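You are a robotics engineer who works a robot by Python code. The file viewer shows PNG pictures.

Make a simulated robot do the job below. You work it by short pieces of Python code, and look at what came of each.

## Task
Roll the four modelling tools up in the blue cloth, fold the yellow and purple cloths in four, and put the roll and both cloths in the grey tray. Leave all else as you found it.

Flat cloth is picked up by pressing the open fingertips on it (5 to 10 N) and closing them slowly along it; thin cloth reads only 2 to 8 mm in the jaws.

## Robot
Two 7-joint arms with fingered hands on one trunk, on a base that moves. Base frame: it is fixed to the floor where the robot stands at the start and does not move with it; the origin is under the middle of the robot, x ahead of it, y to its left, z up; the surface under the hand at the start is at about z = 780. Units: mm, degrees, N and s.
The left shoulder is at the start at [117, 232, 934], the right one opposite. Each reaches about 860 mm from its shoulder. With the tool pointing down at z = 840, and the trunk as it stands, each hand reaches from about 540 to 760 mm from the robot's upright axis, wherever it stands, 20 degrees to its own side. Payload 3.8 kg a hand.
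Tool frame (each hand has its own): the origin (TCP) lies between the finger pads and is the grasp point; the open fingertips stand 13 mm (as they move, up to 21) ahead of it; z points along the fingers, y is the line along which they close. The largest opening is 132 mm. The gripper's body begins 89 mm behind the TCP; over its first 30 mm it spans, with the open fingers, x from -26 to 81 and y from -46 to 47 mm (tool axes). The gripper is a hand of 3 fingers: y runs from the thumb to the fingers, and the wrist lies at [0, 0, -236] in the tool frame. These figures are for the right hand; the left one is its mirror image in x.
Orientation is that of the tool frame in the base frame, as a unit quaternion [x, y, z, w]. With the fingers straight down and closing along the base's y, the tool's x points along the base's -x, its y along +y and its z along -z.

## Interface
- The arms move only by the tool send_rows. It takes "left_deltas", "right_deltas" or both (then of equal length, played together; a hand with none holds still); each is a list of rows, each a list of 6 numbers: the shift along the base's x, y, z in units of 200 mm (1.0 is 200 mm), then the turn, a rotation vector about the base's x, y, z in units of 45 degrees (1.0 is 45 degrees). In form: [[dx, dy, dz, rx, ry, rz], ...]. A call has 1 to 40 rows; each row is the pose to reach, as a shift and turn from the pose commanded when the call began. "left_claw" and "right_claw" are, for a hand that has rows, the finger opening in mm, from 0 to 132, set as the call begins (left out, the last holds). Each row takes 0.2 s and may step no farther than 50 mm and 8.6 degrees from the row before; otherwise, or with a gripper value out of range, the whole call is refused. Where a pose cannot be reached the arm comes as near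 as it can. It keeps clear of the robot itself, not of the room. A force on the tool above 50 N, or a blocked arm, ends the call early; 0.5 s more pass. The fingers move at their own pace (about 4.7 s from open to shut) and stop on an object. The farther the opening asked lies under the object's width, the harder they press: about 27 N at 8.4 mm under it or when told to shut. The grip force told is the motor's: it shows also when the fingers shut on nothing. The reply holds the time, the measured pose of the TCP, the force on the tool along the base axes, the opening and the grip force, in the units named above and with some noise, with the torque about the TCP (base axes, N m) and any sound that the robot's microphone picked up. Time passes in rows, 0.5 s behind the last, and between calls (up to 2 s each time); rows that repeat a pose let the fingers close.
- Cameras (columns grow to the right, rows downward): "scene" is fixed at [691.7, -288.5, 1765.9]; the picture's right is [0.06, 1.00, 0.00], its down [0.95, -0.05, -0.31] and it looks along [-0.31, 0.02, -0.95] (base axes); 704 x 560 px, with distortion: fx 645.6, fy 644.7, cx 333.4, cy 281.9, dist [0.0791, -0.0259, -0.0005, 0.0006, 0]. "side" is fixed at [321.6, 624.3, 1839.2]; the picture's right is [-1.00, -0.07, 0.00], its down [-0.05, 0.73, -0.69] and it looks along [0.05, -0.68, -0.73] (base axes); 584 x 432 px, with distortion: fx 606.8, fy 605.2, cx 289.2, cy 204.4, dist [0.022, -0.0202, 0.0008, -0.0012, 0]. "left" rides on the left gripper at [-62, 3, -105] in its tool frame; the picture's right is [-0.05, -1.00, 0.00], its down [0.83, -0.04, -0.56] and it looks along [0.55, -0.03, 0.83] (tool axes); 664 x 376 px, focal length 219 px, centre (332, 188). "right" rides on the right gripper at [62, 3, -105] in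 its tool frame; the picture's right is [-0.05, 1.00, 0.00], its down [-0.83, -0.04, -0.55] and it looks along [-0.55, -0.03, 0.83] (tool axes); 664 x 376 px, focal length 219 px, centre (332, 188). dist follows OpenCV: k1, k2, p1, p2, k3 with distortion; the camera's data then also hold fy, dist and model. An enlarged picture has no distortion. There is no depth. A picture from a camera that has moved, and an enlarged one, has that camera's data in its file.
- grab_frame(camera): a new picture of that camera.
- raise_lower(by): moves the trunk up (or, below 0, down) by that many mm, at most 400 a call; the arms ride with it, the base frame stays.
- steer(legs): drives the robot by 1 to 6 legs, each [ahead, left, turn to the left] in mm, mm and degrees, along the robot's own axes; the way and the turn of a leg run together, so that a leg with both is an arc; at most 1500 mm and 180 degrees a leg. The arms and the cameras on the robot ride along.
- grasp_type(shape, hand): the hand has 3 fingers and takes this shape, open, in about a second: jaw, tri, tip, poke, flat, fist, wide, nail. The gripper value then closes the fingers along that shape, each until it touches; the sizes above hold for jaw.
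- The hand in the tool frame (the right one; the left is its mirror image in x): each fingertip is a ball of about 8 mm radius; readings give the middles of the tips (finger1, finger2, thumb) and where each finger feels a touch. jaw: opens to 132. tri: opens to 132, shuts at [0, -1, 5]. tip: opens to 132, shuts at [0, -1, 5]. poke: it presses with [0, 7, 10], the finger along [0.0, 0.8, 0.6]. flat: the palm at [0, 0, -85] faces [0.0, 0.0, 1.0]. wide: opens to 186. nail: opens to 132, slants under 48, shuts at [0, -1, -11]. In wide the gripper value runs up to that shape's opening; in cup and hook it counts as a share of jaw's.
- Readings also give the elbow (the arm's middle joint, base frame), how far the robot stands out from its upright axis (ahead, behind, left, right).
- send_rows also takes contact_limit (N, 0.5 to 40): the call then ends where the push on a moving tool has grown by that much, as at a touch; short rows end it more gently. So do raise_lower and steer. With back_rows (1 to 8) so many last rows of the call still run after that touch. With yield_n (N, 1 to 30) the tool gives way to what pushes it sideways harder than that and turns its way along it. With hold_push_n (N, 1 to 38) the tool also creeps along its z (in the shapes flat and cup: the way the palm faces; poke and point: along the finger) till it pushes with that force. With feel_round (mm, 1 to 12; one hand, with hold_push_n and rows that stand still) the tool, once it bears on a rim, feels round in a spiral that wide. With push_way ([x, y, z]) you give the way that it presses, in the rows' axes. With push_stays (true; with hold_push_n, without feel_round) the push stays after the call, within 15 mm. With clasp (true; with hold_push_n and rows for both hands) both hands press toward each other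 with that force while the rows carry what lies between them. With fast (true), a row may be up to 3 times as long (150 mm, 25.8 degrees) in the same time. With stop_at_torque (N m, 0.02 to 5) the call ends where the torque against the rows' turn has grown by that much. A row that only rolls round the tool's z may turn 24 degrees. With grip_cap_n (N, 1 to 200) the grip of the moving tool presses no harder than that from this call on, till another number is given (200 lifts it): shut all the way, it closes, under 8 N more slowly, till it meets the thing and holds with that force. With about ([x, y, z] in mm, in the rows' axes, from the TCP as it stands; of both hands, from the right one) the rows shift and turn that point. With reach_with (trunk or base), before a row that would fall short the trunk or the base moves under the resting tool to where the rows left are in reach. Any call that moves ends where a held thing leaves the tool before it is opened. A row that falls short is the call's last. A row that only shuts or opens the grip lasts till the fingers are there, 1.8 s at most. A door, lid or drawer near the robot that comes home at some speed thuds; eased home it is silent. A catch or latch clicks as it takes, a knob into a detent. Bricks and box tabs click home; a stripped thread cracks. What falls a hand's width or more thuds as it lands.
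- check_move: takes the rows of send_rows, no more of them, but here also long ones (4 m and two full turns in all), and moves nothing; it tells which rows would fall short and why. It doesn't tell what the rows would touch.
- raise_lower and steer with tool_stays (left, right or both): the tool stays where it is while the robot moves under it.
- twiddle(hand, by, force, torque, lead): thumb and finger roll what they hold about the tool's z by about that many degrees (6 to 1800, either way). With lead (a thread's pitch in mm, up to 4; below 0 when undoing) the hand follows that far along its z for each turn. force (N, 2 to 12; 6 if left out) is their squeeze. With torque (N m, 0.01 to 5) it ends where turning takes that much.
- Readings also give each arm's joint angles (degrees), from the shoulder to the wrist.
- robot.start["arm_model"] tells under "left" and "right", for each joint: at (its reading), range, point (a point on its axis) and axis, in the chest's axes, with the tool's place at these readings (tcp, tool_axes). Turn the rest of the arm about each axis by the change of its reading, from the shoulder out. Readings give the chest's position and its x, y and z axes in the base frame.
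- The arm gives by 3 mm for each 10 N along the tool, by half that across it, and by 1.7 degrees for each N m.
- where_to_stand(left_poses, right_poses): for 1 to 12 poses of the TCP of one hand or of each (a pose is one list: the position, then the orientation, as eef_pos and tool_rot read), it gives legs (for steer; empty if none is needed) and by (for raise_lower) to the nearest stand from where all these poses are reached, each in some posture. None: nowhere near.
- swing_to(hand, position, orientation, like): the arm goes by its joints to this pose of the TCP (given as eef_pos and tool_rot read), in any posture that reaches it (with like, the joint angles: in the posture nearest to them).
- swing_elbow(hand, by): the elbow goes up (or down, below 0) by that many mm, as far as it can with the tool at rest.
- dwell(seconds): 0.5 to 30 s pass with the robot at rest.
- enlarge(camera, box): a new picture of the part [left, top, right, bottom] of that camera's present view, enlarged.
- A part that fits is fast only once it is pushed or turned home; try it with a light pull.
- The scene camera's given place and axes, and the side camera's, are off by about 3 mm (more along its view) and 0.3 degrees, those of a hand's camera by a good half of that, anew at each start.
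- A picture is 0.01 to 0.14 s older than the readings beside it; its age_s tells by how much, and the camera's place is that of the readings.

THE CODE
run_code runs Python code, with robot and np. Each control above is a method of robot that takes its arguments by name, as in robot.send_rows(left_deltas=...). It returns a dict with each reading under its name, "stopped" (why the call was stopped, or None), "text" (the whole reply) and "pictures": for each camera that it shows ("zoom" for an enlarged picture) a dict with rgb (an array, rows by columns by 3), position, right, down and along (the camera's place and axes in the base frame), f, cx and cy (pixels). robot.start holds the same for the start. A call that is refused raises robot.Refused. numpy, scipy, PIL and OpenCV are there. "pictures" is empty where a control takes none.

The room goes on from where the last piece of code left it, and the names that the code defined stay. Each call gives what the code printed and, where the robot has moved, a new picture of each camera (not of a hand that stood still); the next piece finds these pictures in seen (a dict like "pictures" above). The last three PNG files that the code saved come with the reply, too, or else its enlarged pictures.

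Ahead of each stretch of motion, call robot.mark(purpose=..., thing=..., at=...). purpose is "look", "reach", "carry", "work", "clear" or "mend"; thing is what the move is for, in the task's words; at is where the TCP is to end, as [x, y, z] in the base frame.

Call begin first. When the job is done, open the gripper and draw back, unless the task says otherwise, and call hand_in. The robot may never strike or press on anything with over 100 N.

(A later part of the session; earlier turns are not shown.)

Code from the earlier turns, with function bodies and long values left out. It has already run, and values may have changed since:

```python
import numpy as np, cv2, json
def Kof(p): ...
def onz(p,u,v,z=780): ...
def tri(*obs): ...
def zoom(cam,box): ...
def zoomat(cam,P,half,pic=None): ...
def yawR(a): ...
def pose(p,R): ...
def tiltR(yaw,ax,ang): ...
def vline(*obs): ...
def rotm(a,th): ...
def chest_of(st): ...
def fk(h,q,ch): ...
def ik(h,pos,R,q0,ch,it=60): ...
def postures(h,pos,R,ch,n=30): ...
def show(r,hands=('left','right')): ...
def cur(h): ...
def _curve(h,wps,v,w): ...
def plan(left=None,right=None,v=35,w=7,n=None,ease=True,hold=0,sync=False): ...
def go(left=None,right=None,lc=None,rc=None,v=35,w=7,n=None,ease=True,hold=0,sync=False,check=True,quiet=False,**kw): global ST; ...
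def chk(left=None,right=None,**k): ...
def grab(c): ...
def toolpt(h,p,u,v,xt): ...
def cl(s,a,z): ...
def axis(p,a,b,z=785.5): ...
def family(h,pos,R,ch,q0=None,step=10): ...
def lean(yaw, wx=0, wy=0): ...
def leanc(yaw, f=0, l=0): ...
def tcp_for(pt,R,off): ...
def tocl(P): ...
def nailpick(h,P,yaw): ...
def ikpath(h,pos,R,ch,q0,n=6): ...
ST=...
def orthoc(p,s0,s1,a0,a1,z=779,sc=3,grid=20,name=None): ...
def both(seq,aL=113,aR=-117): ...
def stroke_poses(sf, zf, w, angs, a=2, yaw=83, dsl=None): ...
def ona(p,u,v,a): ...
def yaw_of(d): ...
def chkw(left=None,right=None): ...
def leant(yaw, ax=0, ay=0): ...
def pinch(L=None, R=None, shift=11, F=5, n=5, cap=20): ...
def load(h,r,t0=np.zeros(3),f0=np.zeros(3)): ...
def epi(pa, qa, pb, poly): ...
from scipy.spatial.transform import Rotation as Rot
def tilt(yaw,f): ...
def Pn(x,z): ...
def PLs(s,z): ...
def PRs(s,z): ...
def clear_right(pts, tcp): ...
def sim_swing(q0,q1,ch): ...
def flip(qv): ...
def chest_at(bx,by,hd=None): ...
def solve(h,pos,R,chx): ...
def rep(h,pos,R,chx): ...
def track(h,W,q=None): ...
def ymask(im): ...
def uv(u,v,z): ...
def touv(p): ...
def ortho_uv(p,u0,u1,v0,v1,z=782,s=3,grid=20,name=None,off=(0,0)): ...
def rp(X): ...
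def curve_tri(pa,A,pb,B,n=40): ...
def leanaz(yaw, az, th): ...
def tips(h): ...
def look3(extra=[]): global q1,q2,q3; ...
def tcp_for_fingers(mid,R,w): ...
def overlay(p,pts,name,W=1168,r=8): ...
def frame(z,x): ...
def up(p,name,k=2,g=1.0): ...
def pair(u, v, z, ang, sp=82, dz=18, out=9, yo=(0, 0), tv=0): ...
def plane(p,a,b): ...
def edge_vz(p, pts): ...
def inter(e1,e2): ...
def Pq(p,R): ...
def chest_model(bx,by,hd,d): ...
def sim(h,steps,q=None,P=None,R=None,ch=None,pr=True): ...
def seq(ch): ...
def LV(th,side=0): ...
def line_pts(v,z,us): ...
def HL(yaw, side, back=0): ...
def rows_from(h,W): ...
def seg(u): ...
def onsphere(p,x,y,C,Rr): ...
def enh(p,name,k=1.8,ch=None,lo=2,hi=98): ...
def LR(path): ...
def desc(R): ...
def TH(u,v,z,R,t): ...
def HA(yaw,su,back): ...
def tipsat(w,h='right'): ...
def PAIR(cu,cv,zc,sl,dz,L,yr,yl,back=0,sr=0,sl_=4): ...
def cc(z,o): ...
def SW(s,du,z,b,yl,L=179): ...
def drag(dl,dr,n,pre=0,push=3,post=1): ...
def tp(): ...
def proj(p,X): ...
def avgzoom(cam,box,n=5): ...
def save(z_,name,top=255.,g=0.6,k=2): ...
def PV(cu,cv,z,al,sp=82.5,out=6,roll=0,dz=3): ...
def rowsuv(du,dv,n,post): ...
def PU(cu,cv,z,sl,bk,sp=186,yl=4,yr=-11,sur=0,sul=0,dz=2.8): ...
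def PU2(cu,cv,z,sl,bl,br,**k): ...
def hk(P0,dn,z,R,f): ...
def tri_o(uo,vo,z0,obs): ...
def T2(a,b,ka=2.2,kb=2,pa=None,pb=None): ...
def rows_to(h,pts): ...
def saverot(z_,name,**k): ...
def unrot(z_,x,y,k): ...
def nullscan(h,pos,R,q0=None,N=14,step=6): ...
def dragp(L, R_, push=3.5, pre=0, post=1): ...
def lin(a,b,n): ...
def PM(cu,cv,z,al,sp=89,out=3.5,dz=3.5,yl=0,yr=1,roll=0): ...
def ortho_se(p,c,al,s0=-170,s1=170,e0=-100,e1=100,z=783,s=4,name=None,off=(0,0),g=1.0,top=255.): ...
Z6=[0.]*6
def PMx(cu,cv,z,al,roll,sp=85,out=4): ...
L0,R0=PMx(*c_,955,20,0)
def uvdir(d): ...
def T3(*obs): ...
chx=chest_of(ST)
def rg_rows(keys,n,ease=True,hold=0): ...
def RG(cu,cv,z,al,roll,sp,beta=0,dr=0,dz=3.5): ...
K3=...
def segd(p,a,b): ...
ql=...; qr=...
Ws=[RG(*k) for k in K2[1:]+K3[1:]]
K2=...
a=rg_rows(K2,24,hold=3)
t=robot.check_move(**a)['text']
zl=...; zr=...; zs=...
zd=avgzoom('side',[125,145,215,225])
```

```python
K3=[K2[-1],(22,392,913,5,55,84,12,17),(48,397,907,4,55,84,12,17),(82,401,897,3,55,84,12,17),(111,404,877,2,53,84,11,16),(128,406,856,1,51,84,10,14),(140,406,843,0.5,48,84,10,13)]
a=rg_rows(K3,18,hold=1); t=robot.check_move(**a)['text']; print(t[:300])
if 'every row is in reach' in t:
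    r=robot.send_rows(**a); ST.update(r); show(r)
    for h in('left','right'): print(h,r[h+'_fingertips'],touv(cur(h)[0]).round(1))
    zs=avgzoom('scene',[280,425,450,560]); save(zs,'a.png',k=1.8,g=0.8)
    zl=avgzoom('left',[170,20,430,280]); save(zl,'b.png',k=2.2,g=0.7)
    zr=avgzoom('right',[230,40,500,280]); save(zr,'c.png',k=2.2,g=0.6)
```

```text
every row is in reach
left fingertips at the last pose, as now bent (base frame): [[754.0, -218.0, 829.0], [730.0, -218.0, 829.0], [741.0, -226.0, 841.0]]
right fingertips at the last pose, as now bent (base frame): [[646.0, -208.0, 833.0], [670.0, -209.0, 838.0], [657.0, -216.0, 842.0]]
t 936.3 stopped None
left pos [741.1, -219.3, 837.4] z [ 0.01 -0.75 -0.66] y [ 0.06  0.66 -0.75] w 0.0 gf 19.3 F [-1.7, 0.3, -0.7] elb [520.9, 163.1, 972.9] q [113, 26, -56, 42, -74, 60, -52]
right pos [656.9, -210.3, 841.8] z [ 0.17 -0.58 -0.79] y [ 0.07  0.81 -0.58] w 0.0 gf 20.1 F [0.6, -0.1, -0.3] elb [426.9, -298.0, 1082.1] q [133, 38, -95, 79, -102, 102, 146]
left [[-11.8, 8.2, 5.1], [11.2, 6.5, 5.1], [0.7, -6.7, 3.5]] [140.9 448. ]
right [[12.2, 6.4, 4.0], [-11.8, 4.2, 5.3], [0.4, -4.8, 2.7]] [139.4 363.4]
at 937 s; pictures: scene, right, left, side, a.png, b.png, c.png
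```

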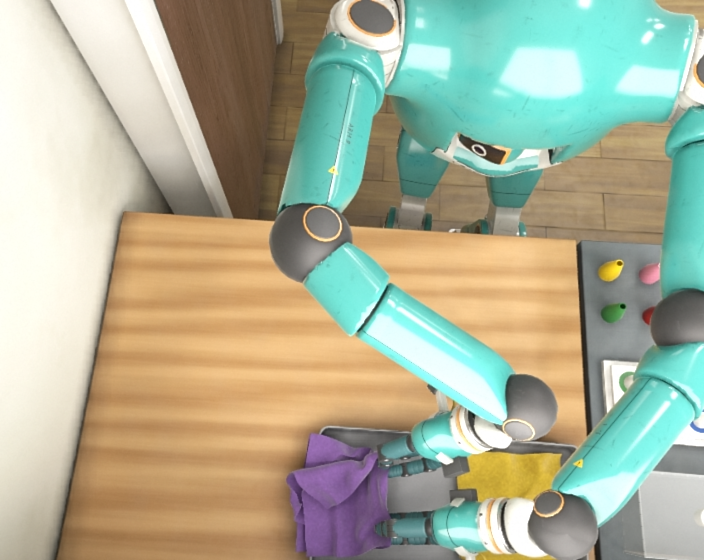

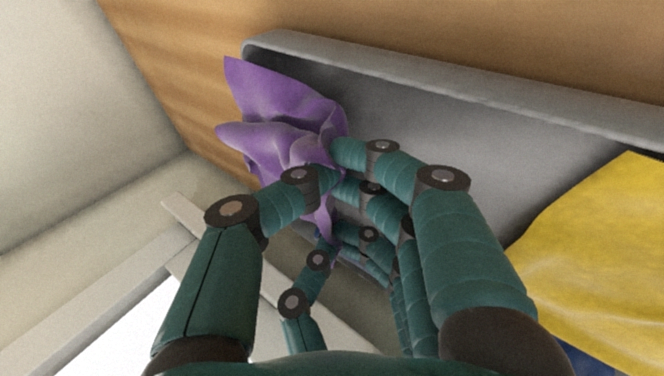

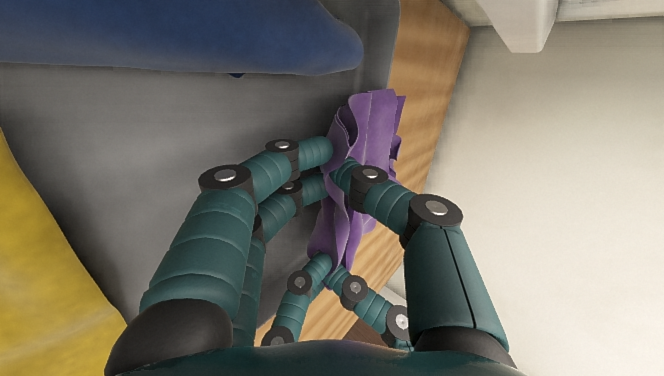

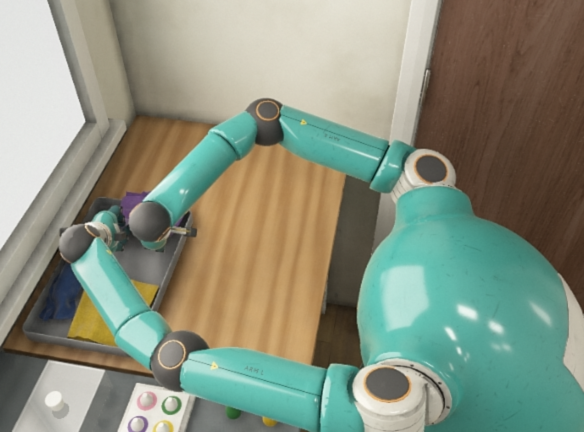

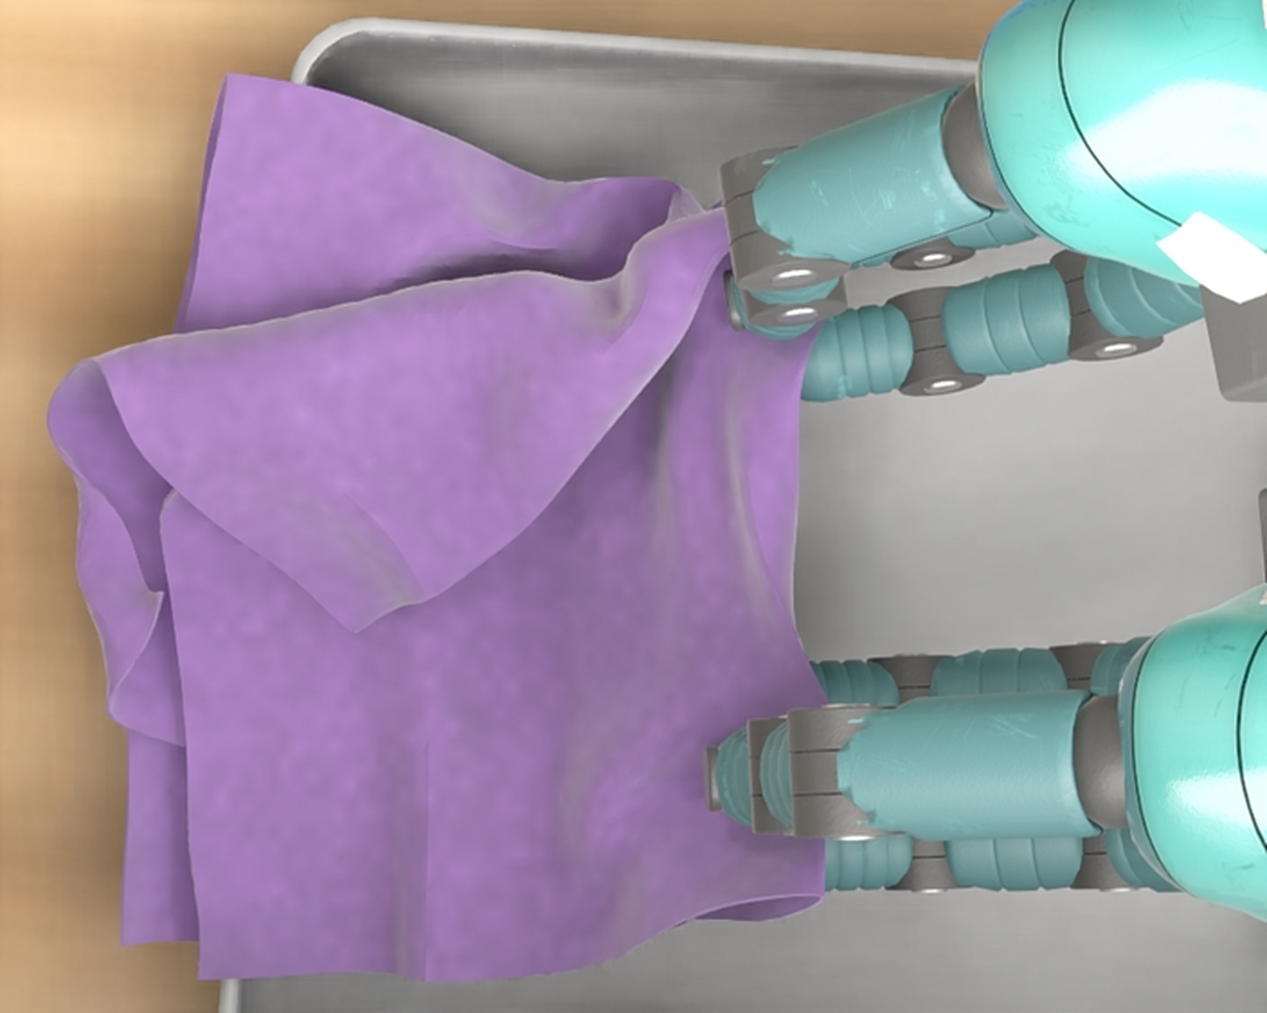

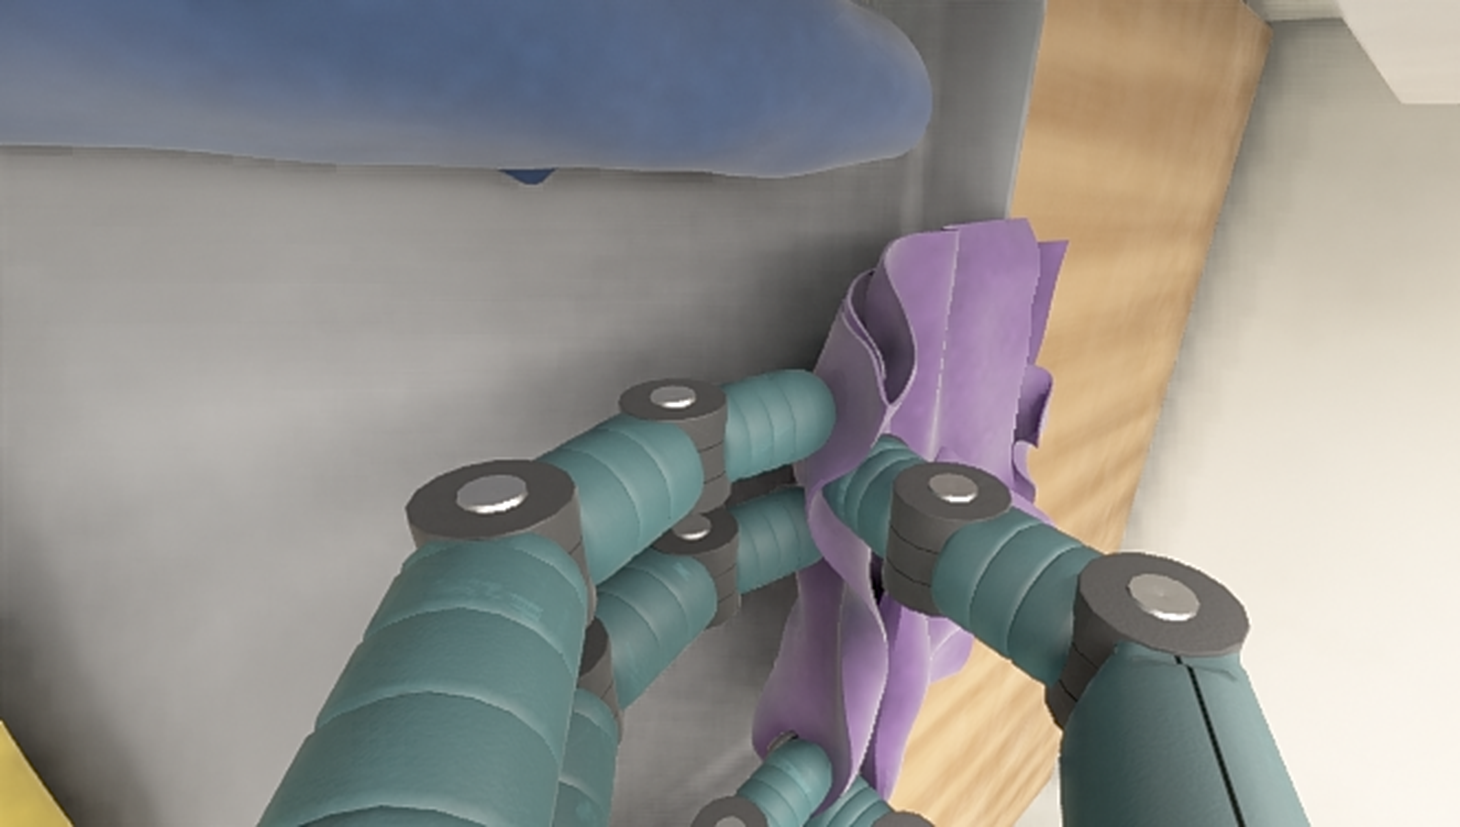

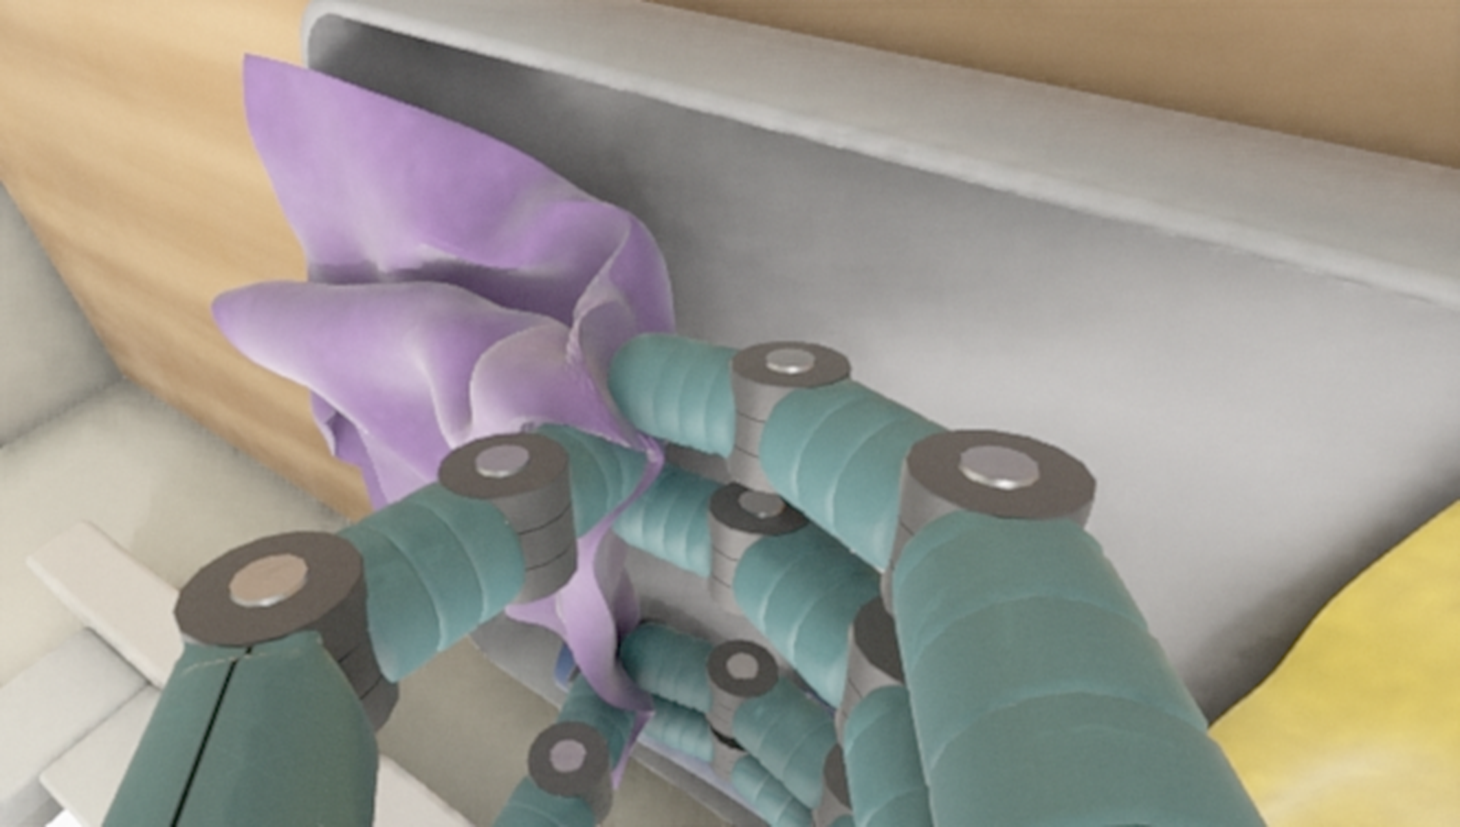

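```python
K4=[K3[-1],(158,408,833,0,45,84,10,12),(182,410,822,0,38,84,10,10),(203,410,815,0,31,84,10,8)]
a=rg_rows(K4,11,hold=1); t=robot.check_move(**a)['text']; print(t[:300])
if 'every row is in reach' in t:
    r=robot.send_rows(**a); ST.update(r); show(r); tp()
    zs=avgzoom('scene',[310,425,480,560]); save(zs,'a.png',k=1.8,g=0.8)
    zl=avgzoom('left',[200,20,460,280]); save(zl,'b.png',k=2.2,g=0.7)
    zr=avgzoom('right',[200,40,470,280]); save(zr,'c.png',k=2.2,g=0.6)
```

```text
every row is in reach
left fingertips at the last pose, as now bent (base frame): [[766.0, -154.0, 803.0], [742.0, -154.0, 801.0], [752.0, -165.0, 811.0]]
right fingertips at the last pose, as now bent (base frame): [[658.0, -143.0, 805.0], [682.0, -146.0, 810.0], [669.0, -153.0, 813.0]]
t 939.2 stopped None
left pos [753.1, -157.3, 809.7] z [ 0.04 -0.53 -0.85] y [ 0.09  0.85 -0.52] w 0.0 gf 19.2 F [-1.8, 0.3, -0.6] elb [523.9, 167.9, 994.9] q [117, 28, -64, 41, -80, 69, -50]
right pos [668.8, -148.3, 814.3] z [ 0.19 -0.41 -0.89] y [ 0.08  0.91 -0.4 ] w 0.0 gf 20.0 F [0.6, -0.1, -0.2] elb [435.1, -280.0, 1061.9] q [130, 34, -89, 74, -100, 96, 149]
left [[209.0, 464.4, 802.0], [206.0, 441.5, 801.1], [196.3, 452.0, 810.2]]
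right [[205.2, 356.4, 805.7], [205.7, 380.1, 810.3], [196.9, 367.9, 813.7]]
at 939 s; pictures: scene, right, left, side, a.png, b.png, c.png
```

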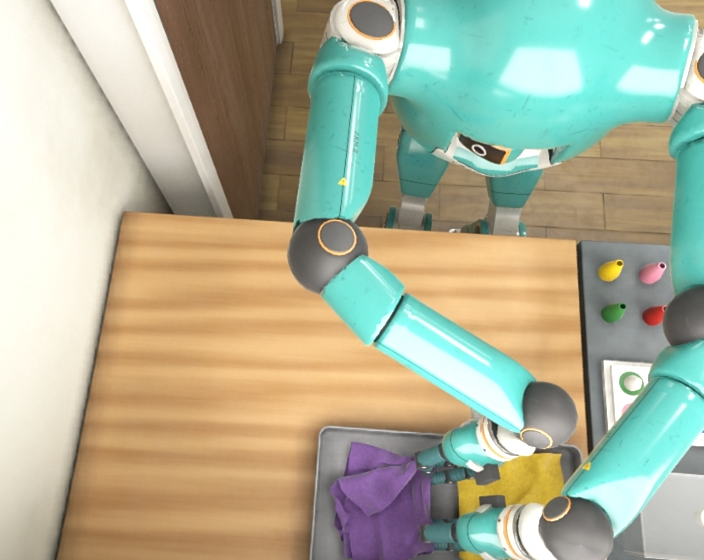

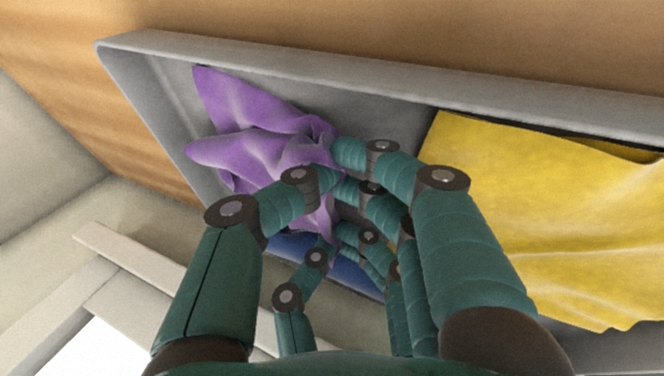

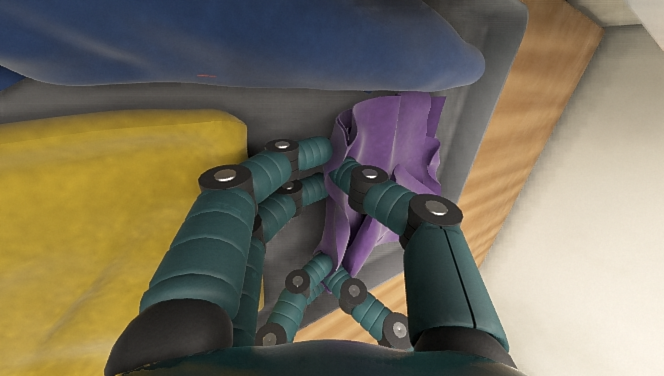

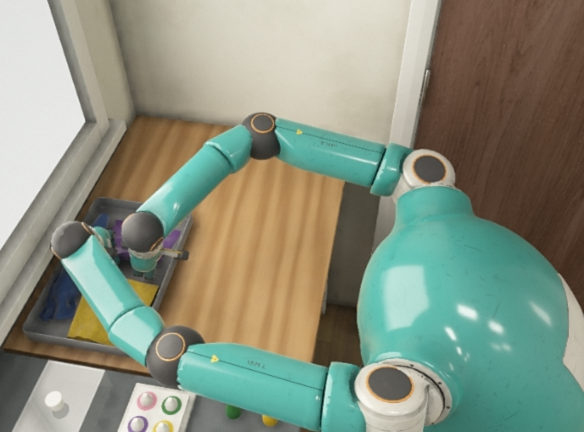

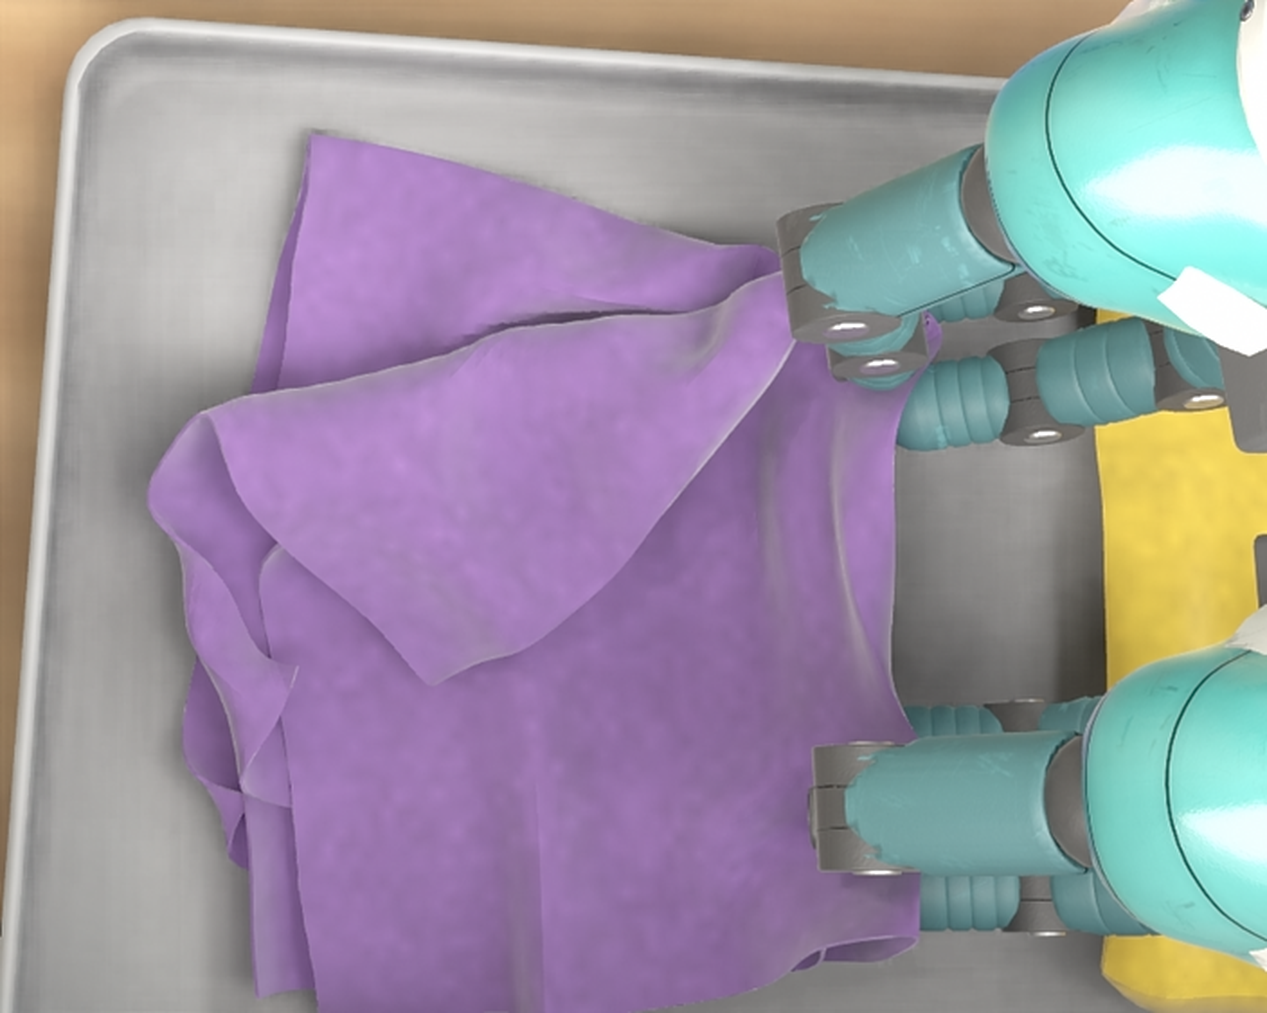

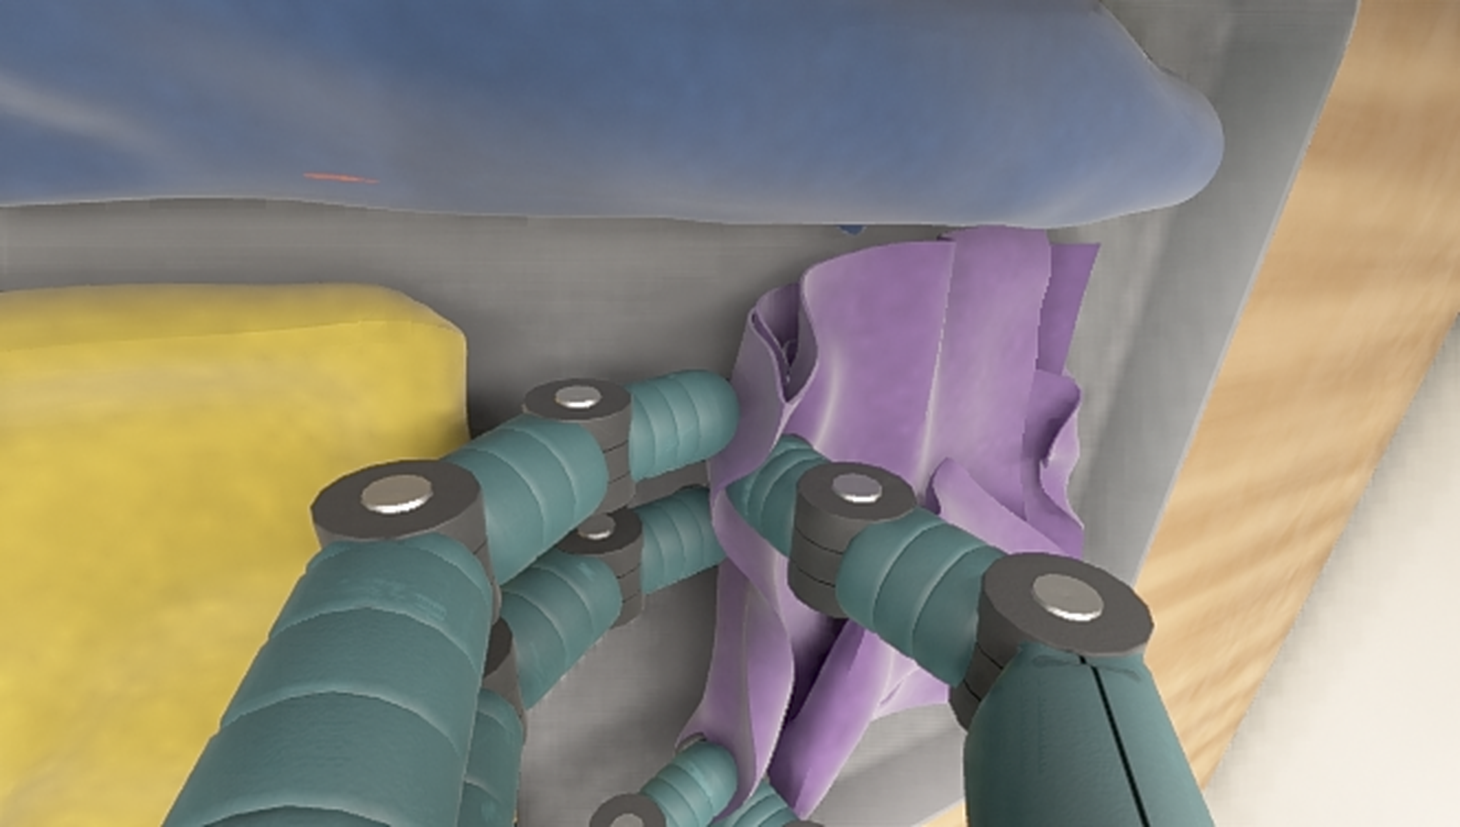

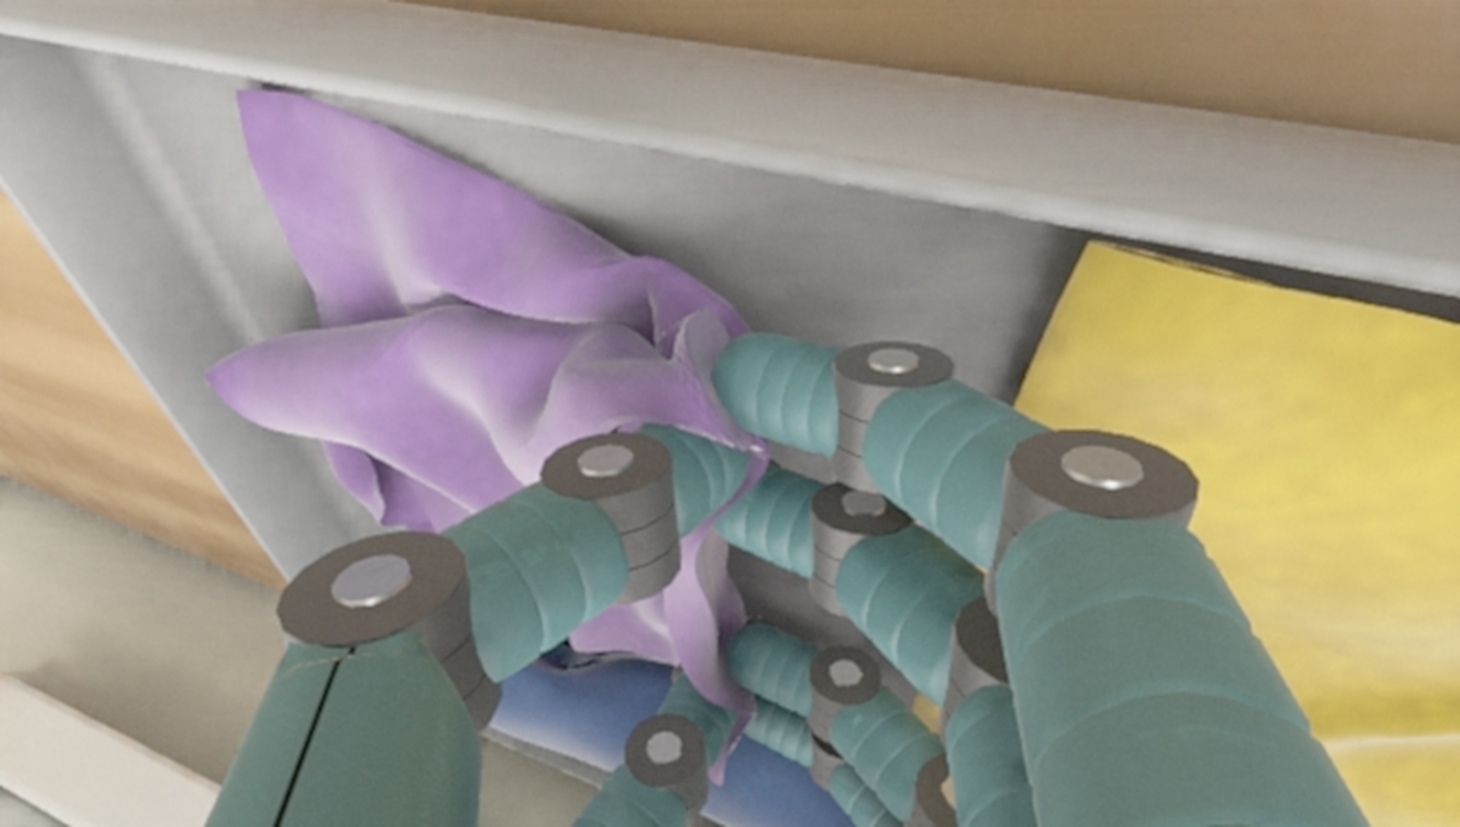

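```python
P,R=cur('right'); zt=R.as_matrix()[:,2]
robot.mark(purpose='clear',thing='purple cloth',at=[float(x) for x in P-zt*45])
r=robot.send_rows(right_deltas=[Z6]*3,right_claw=24); ST.update(r); show(r,['right'])
Rq=HA(80,-8,14)
W=[(P-zt*22+[0,0,4],R),(P-zt*42+[0,0,10],R),(uv(150,392,872),HA(35,5,16)),(uv(78,425,858),Rq)]
track('right',W)
robot.mark(purpose='reach',thing='purple cloth',at=[float(x) for x in uv(78,432,800)])
r=go(right=W,v=18,w=7); tp()
zs=avgzoom('scene',[310,425,480,560]); save(zs,'a.png',k=1.8,g=0.8)
zr=avgzoom('right',[180,30,500,290]); save(zr,'b.png',k=2.2,g=0.6)
zl=avgzoom('left',[280,60,480,260]); save(zl,'c.png',k=2.2,g=0.7)
```

```text
t 940.6 stopped None
right pos [668.4, -148.6, 814.5] z [ 0.19 -0.41 -0.89] y [ 0.08  0.91 -0.4 ] w 25.9 gf 0.1 F [-0.7, 0.2, -0.2] elb [435.1, -280.0, 1061.9] q [130, 34, -89, 74, -100, 96, 149]
r [ 665. -139.  838.] err 0.0 [132, 33, -88, 74, -99, 98, 149] elb [ 434. -275. 1074.] clr 244
r [ 661. -131.  862.] err 0.0 [134, 33, -87, 74, -97, 100, 149] elb [ 432. -270. 1087.] clr 245
r [ 686. -203.  872.] err 0.0 [129, 51, -81, 80, -93, 86, 102] elb [ 398. -370. 1083.] clr 206
r [ 710. -279.  858.] err 0.1 [122, 60, -76, 71, -84, 78, 38] elb [ 373. -416. 1058.] clr 178
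t 944.3 stopped None
right pos [709.8, -278.3, 857.3] z [ 0.26  0.11 -0.96] y [-0.95  0.19 -0.23] w 25.9 gf 0.0 F [-0.7, 0.3, -0.2] elb [373.0, -416.0, 1056.2] q [121, 60, -76, 70, -84, 79, 38]
  >> ["right joints allow a turn about the tool's z of: [130.0, -210.0]", 'stops so far: 2']
left [[208.4, 464.6, 802.5], [205.4, 441.7, 801.6], [196.6, 452.9, 810.3]]
right [[68.5, 405.6, 846.4], [92.4, 405.9, 849.3], [77.7, 445.1, 858.8]]
at 944 s; pictures: scene, right, side, a.png, b.png, c.png
```

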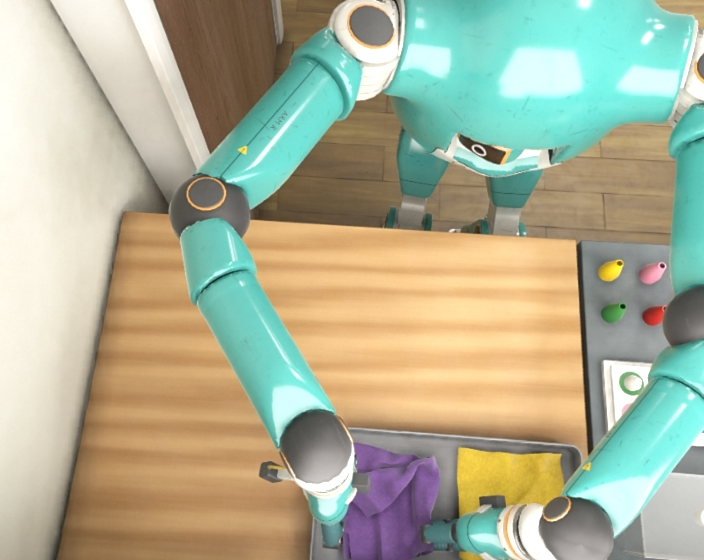

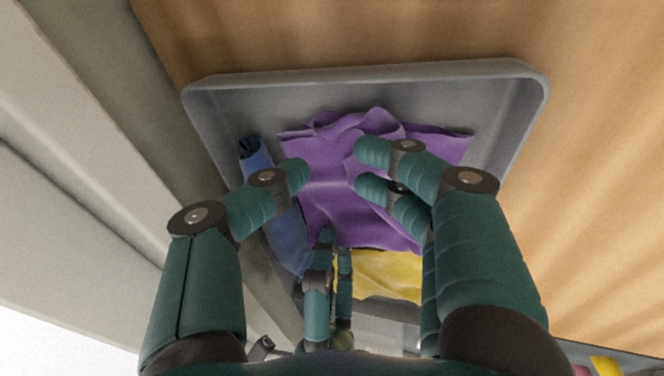

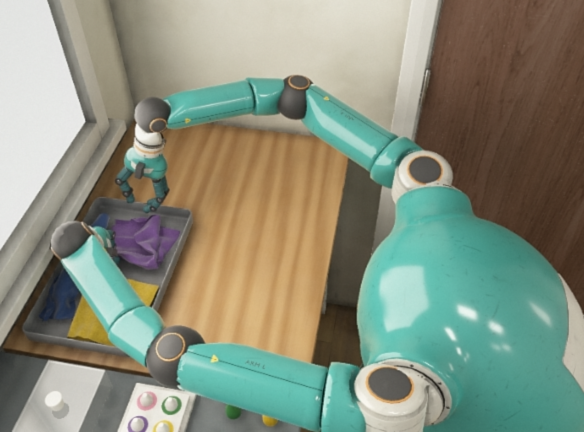

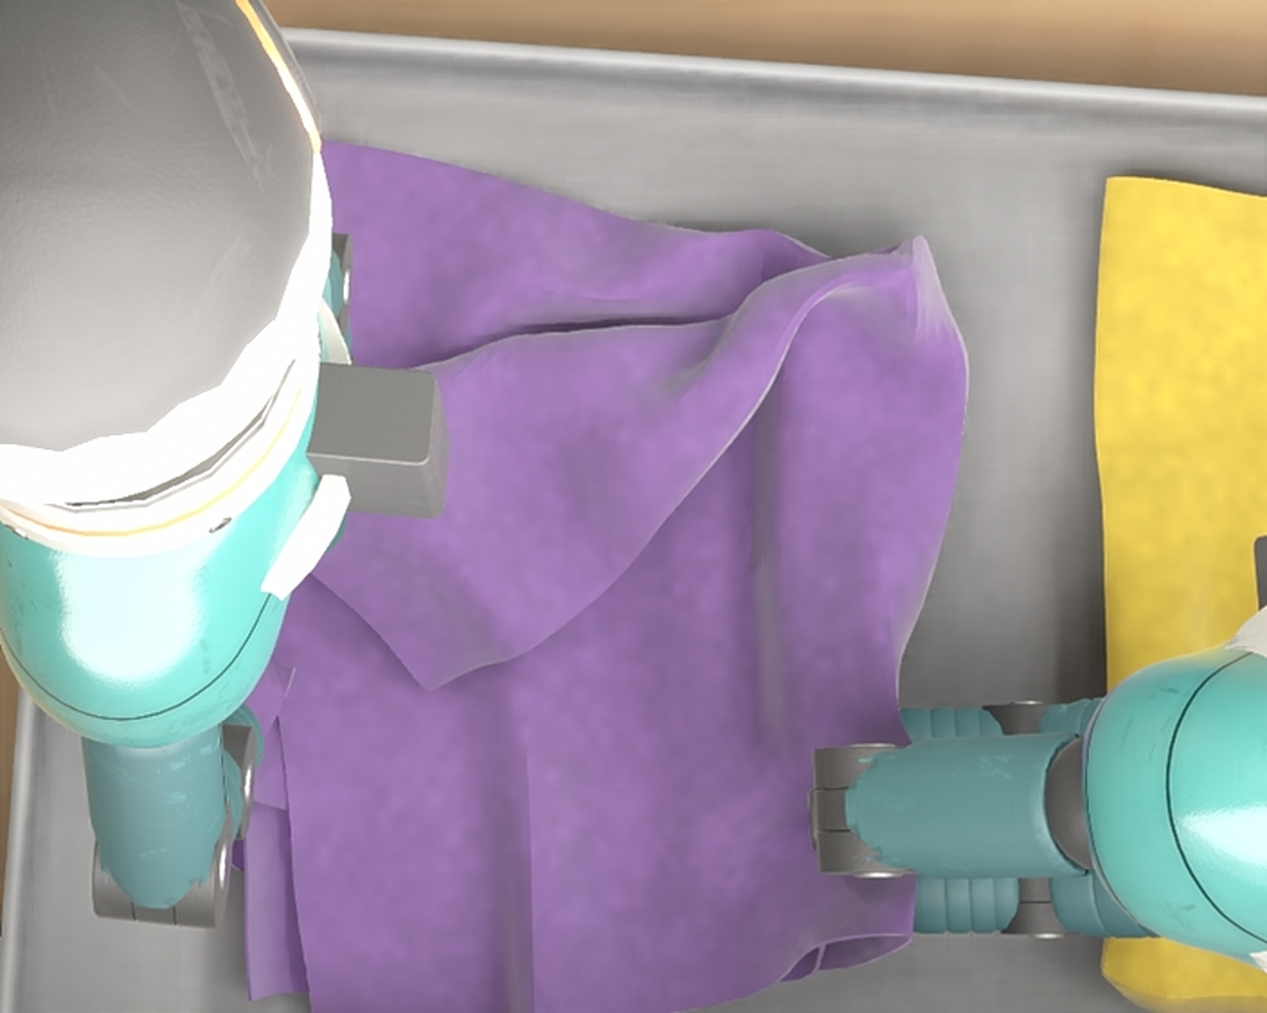

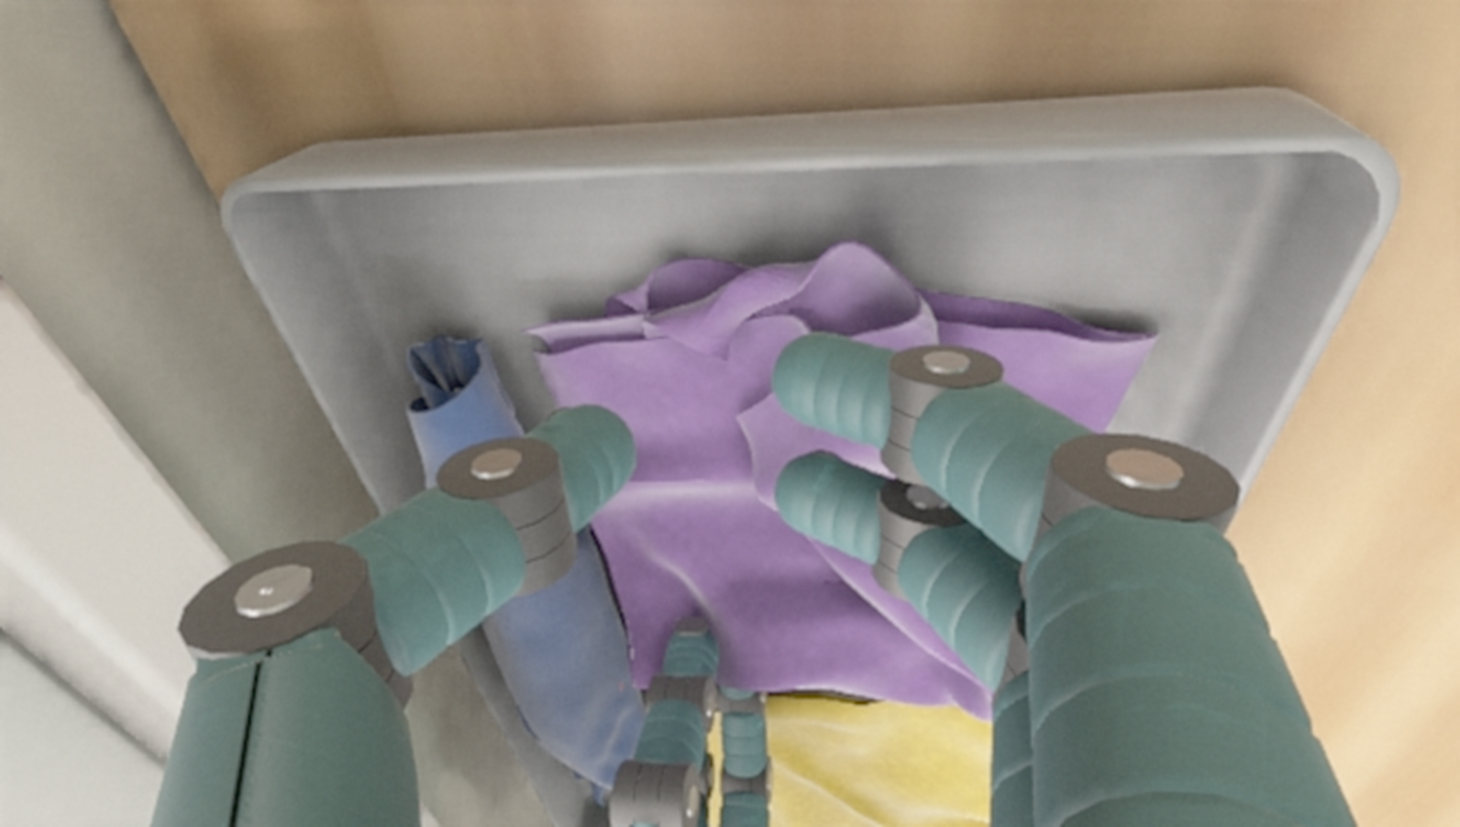

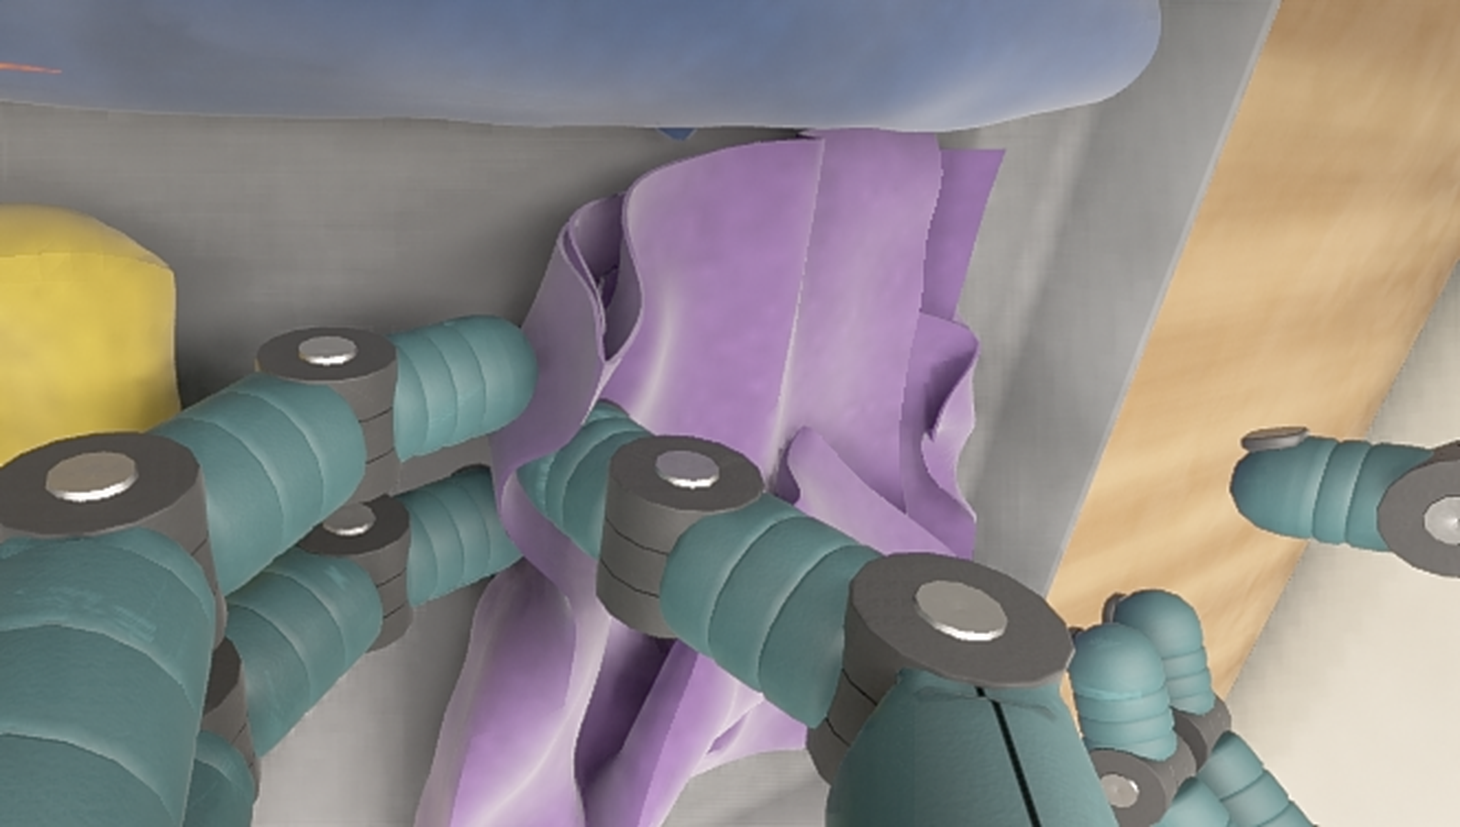

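```python
zr=avgzoom('right',[268,92,408,172],n=8); saverot(zr,'a.png',k=2.2,g=0.6)
zd=avgzoom('side',[105,200,195,275],n=6); save(zd,'b.png',k=2.4,g=0.6)
zr2=avgzoom('right',[350,92,490,172],n=8); saverot(zr2,'c.png',k=2.2,g=0.6)
```

```text
at 944 s; pictures: a.png, b.png, c.png
```

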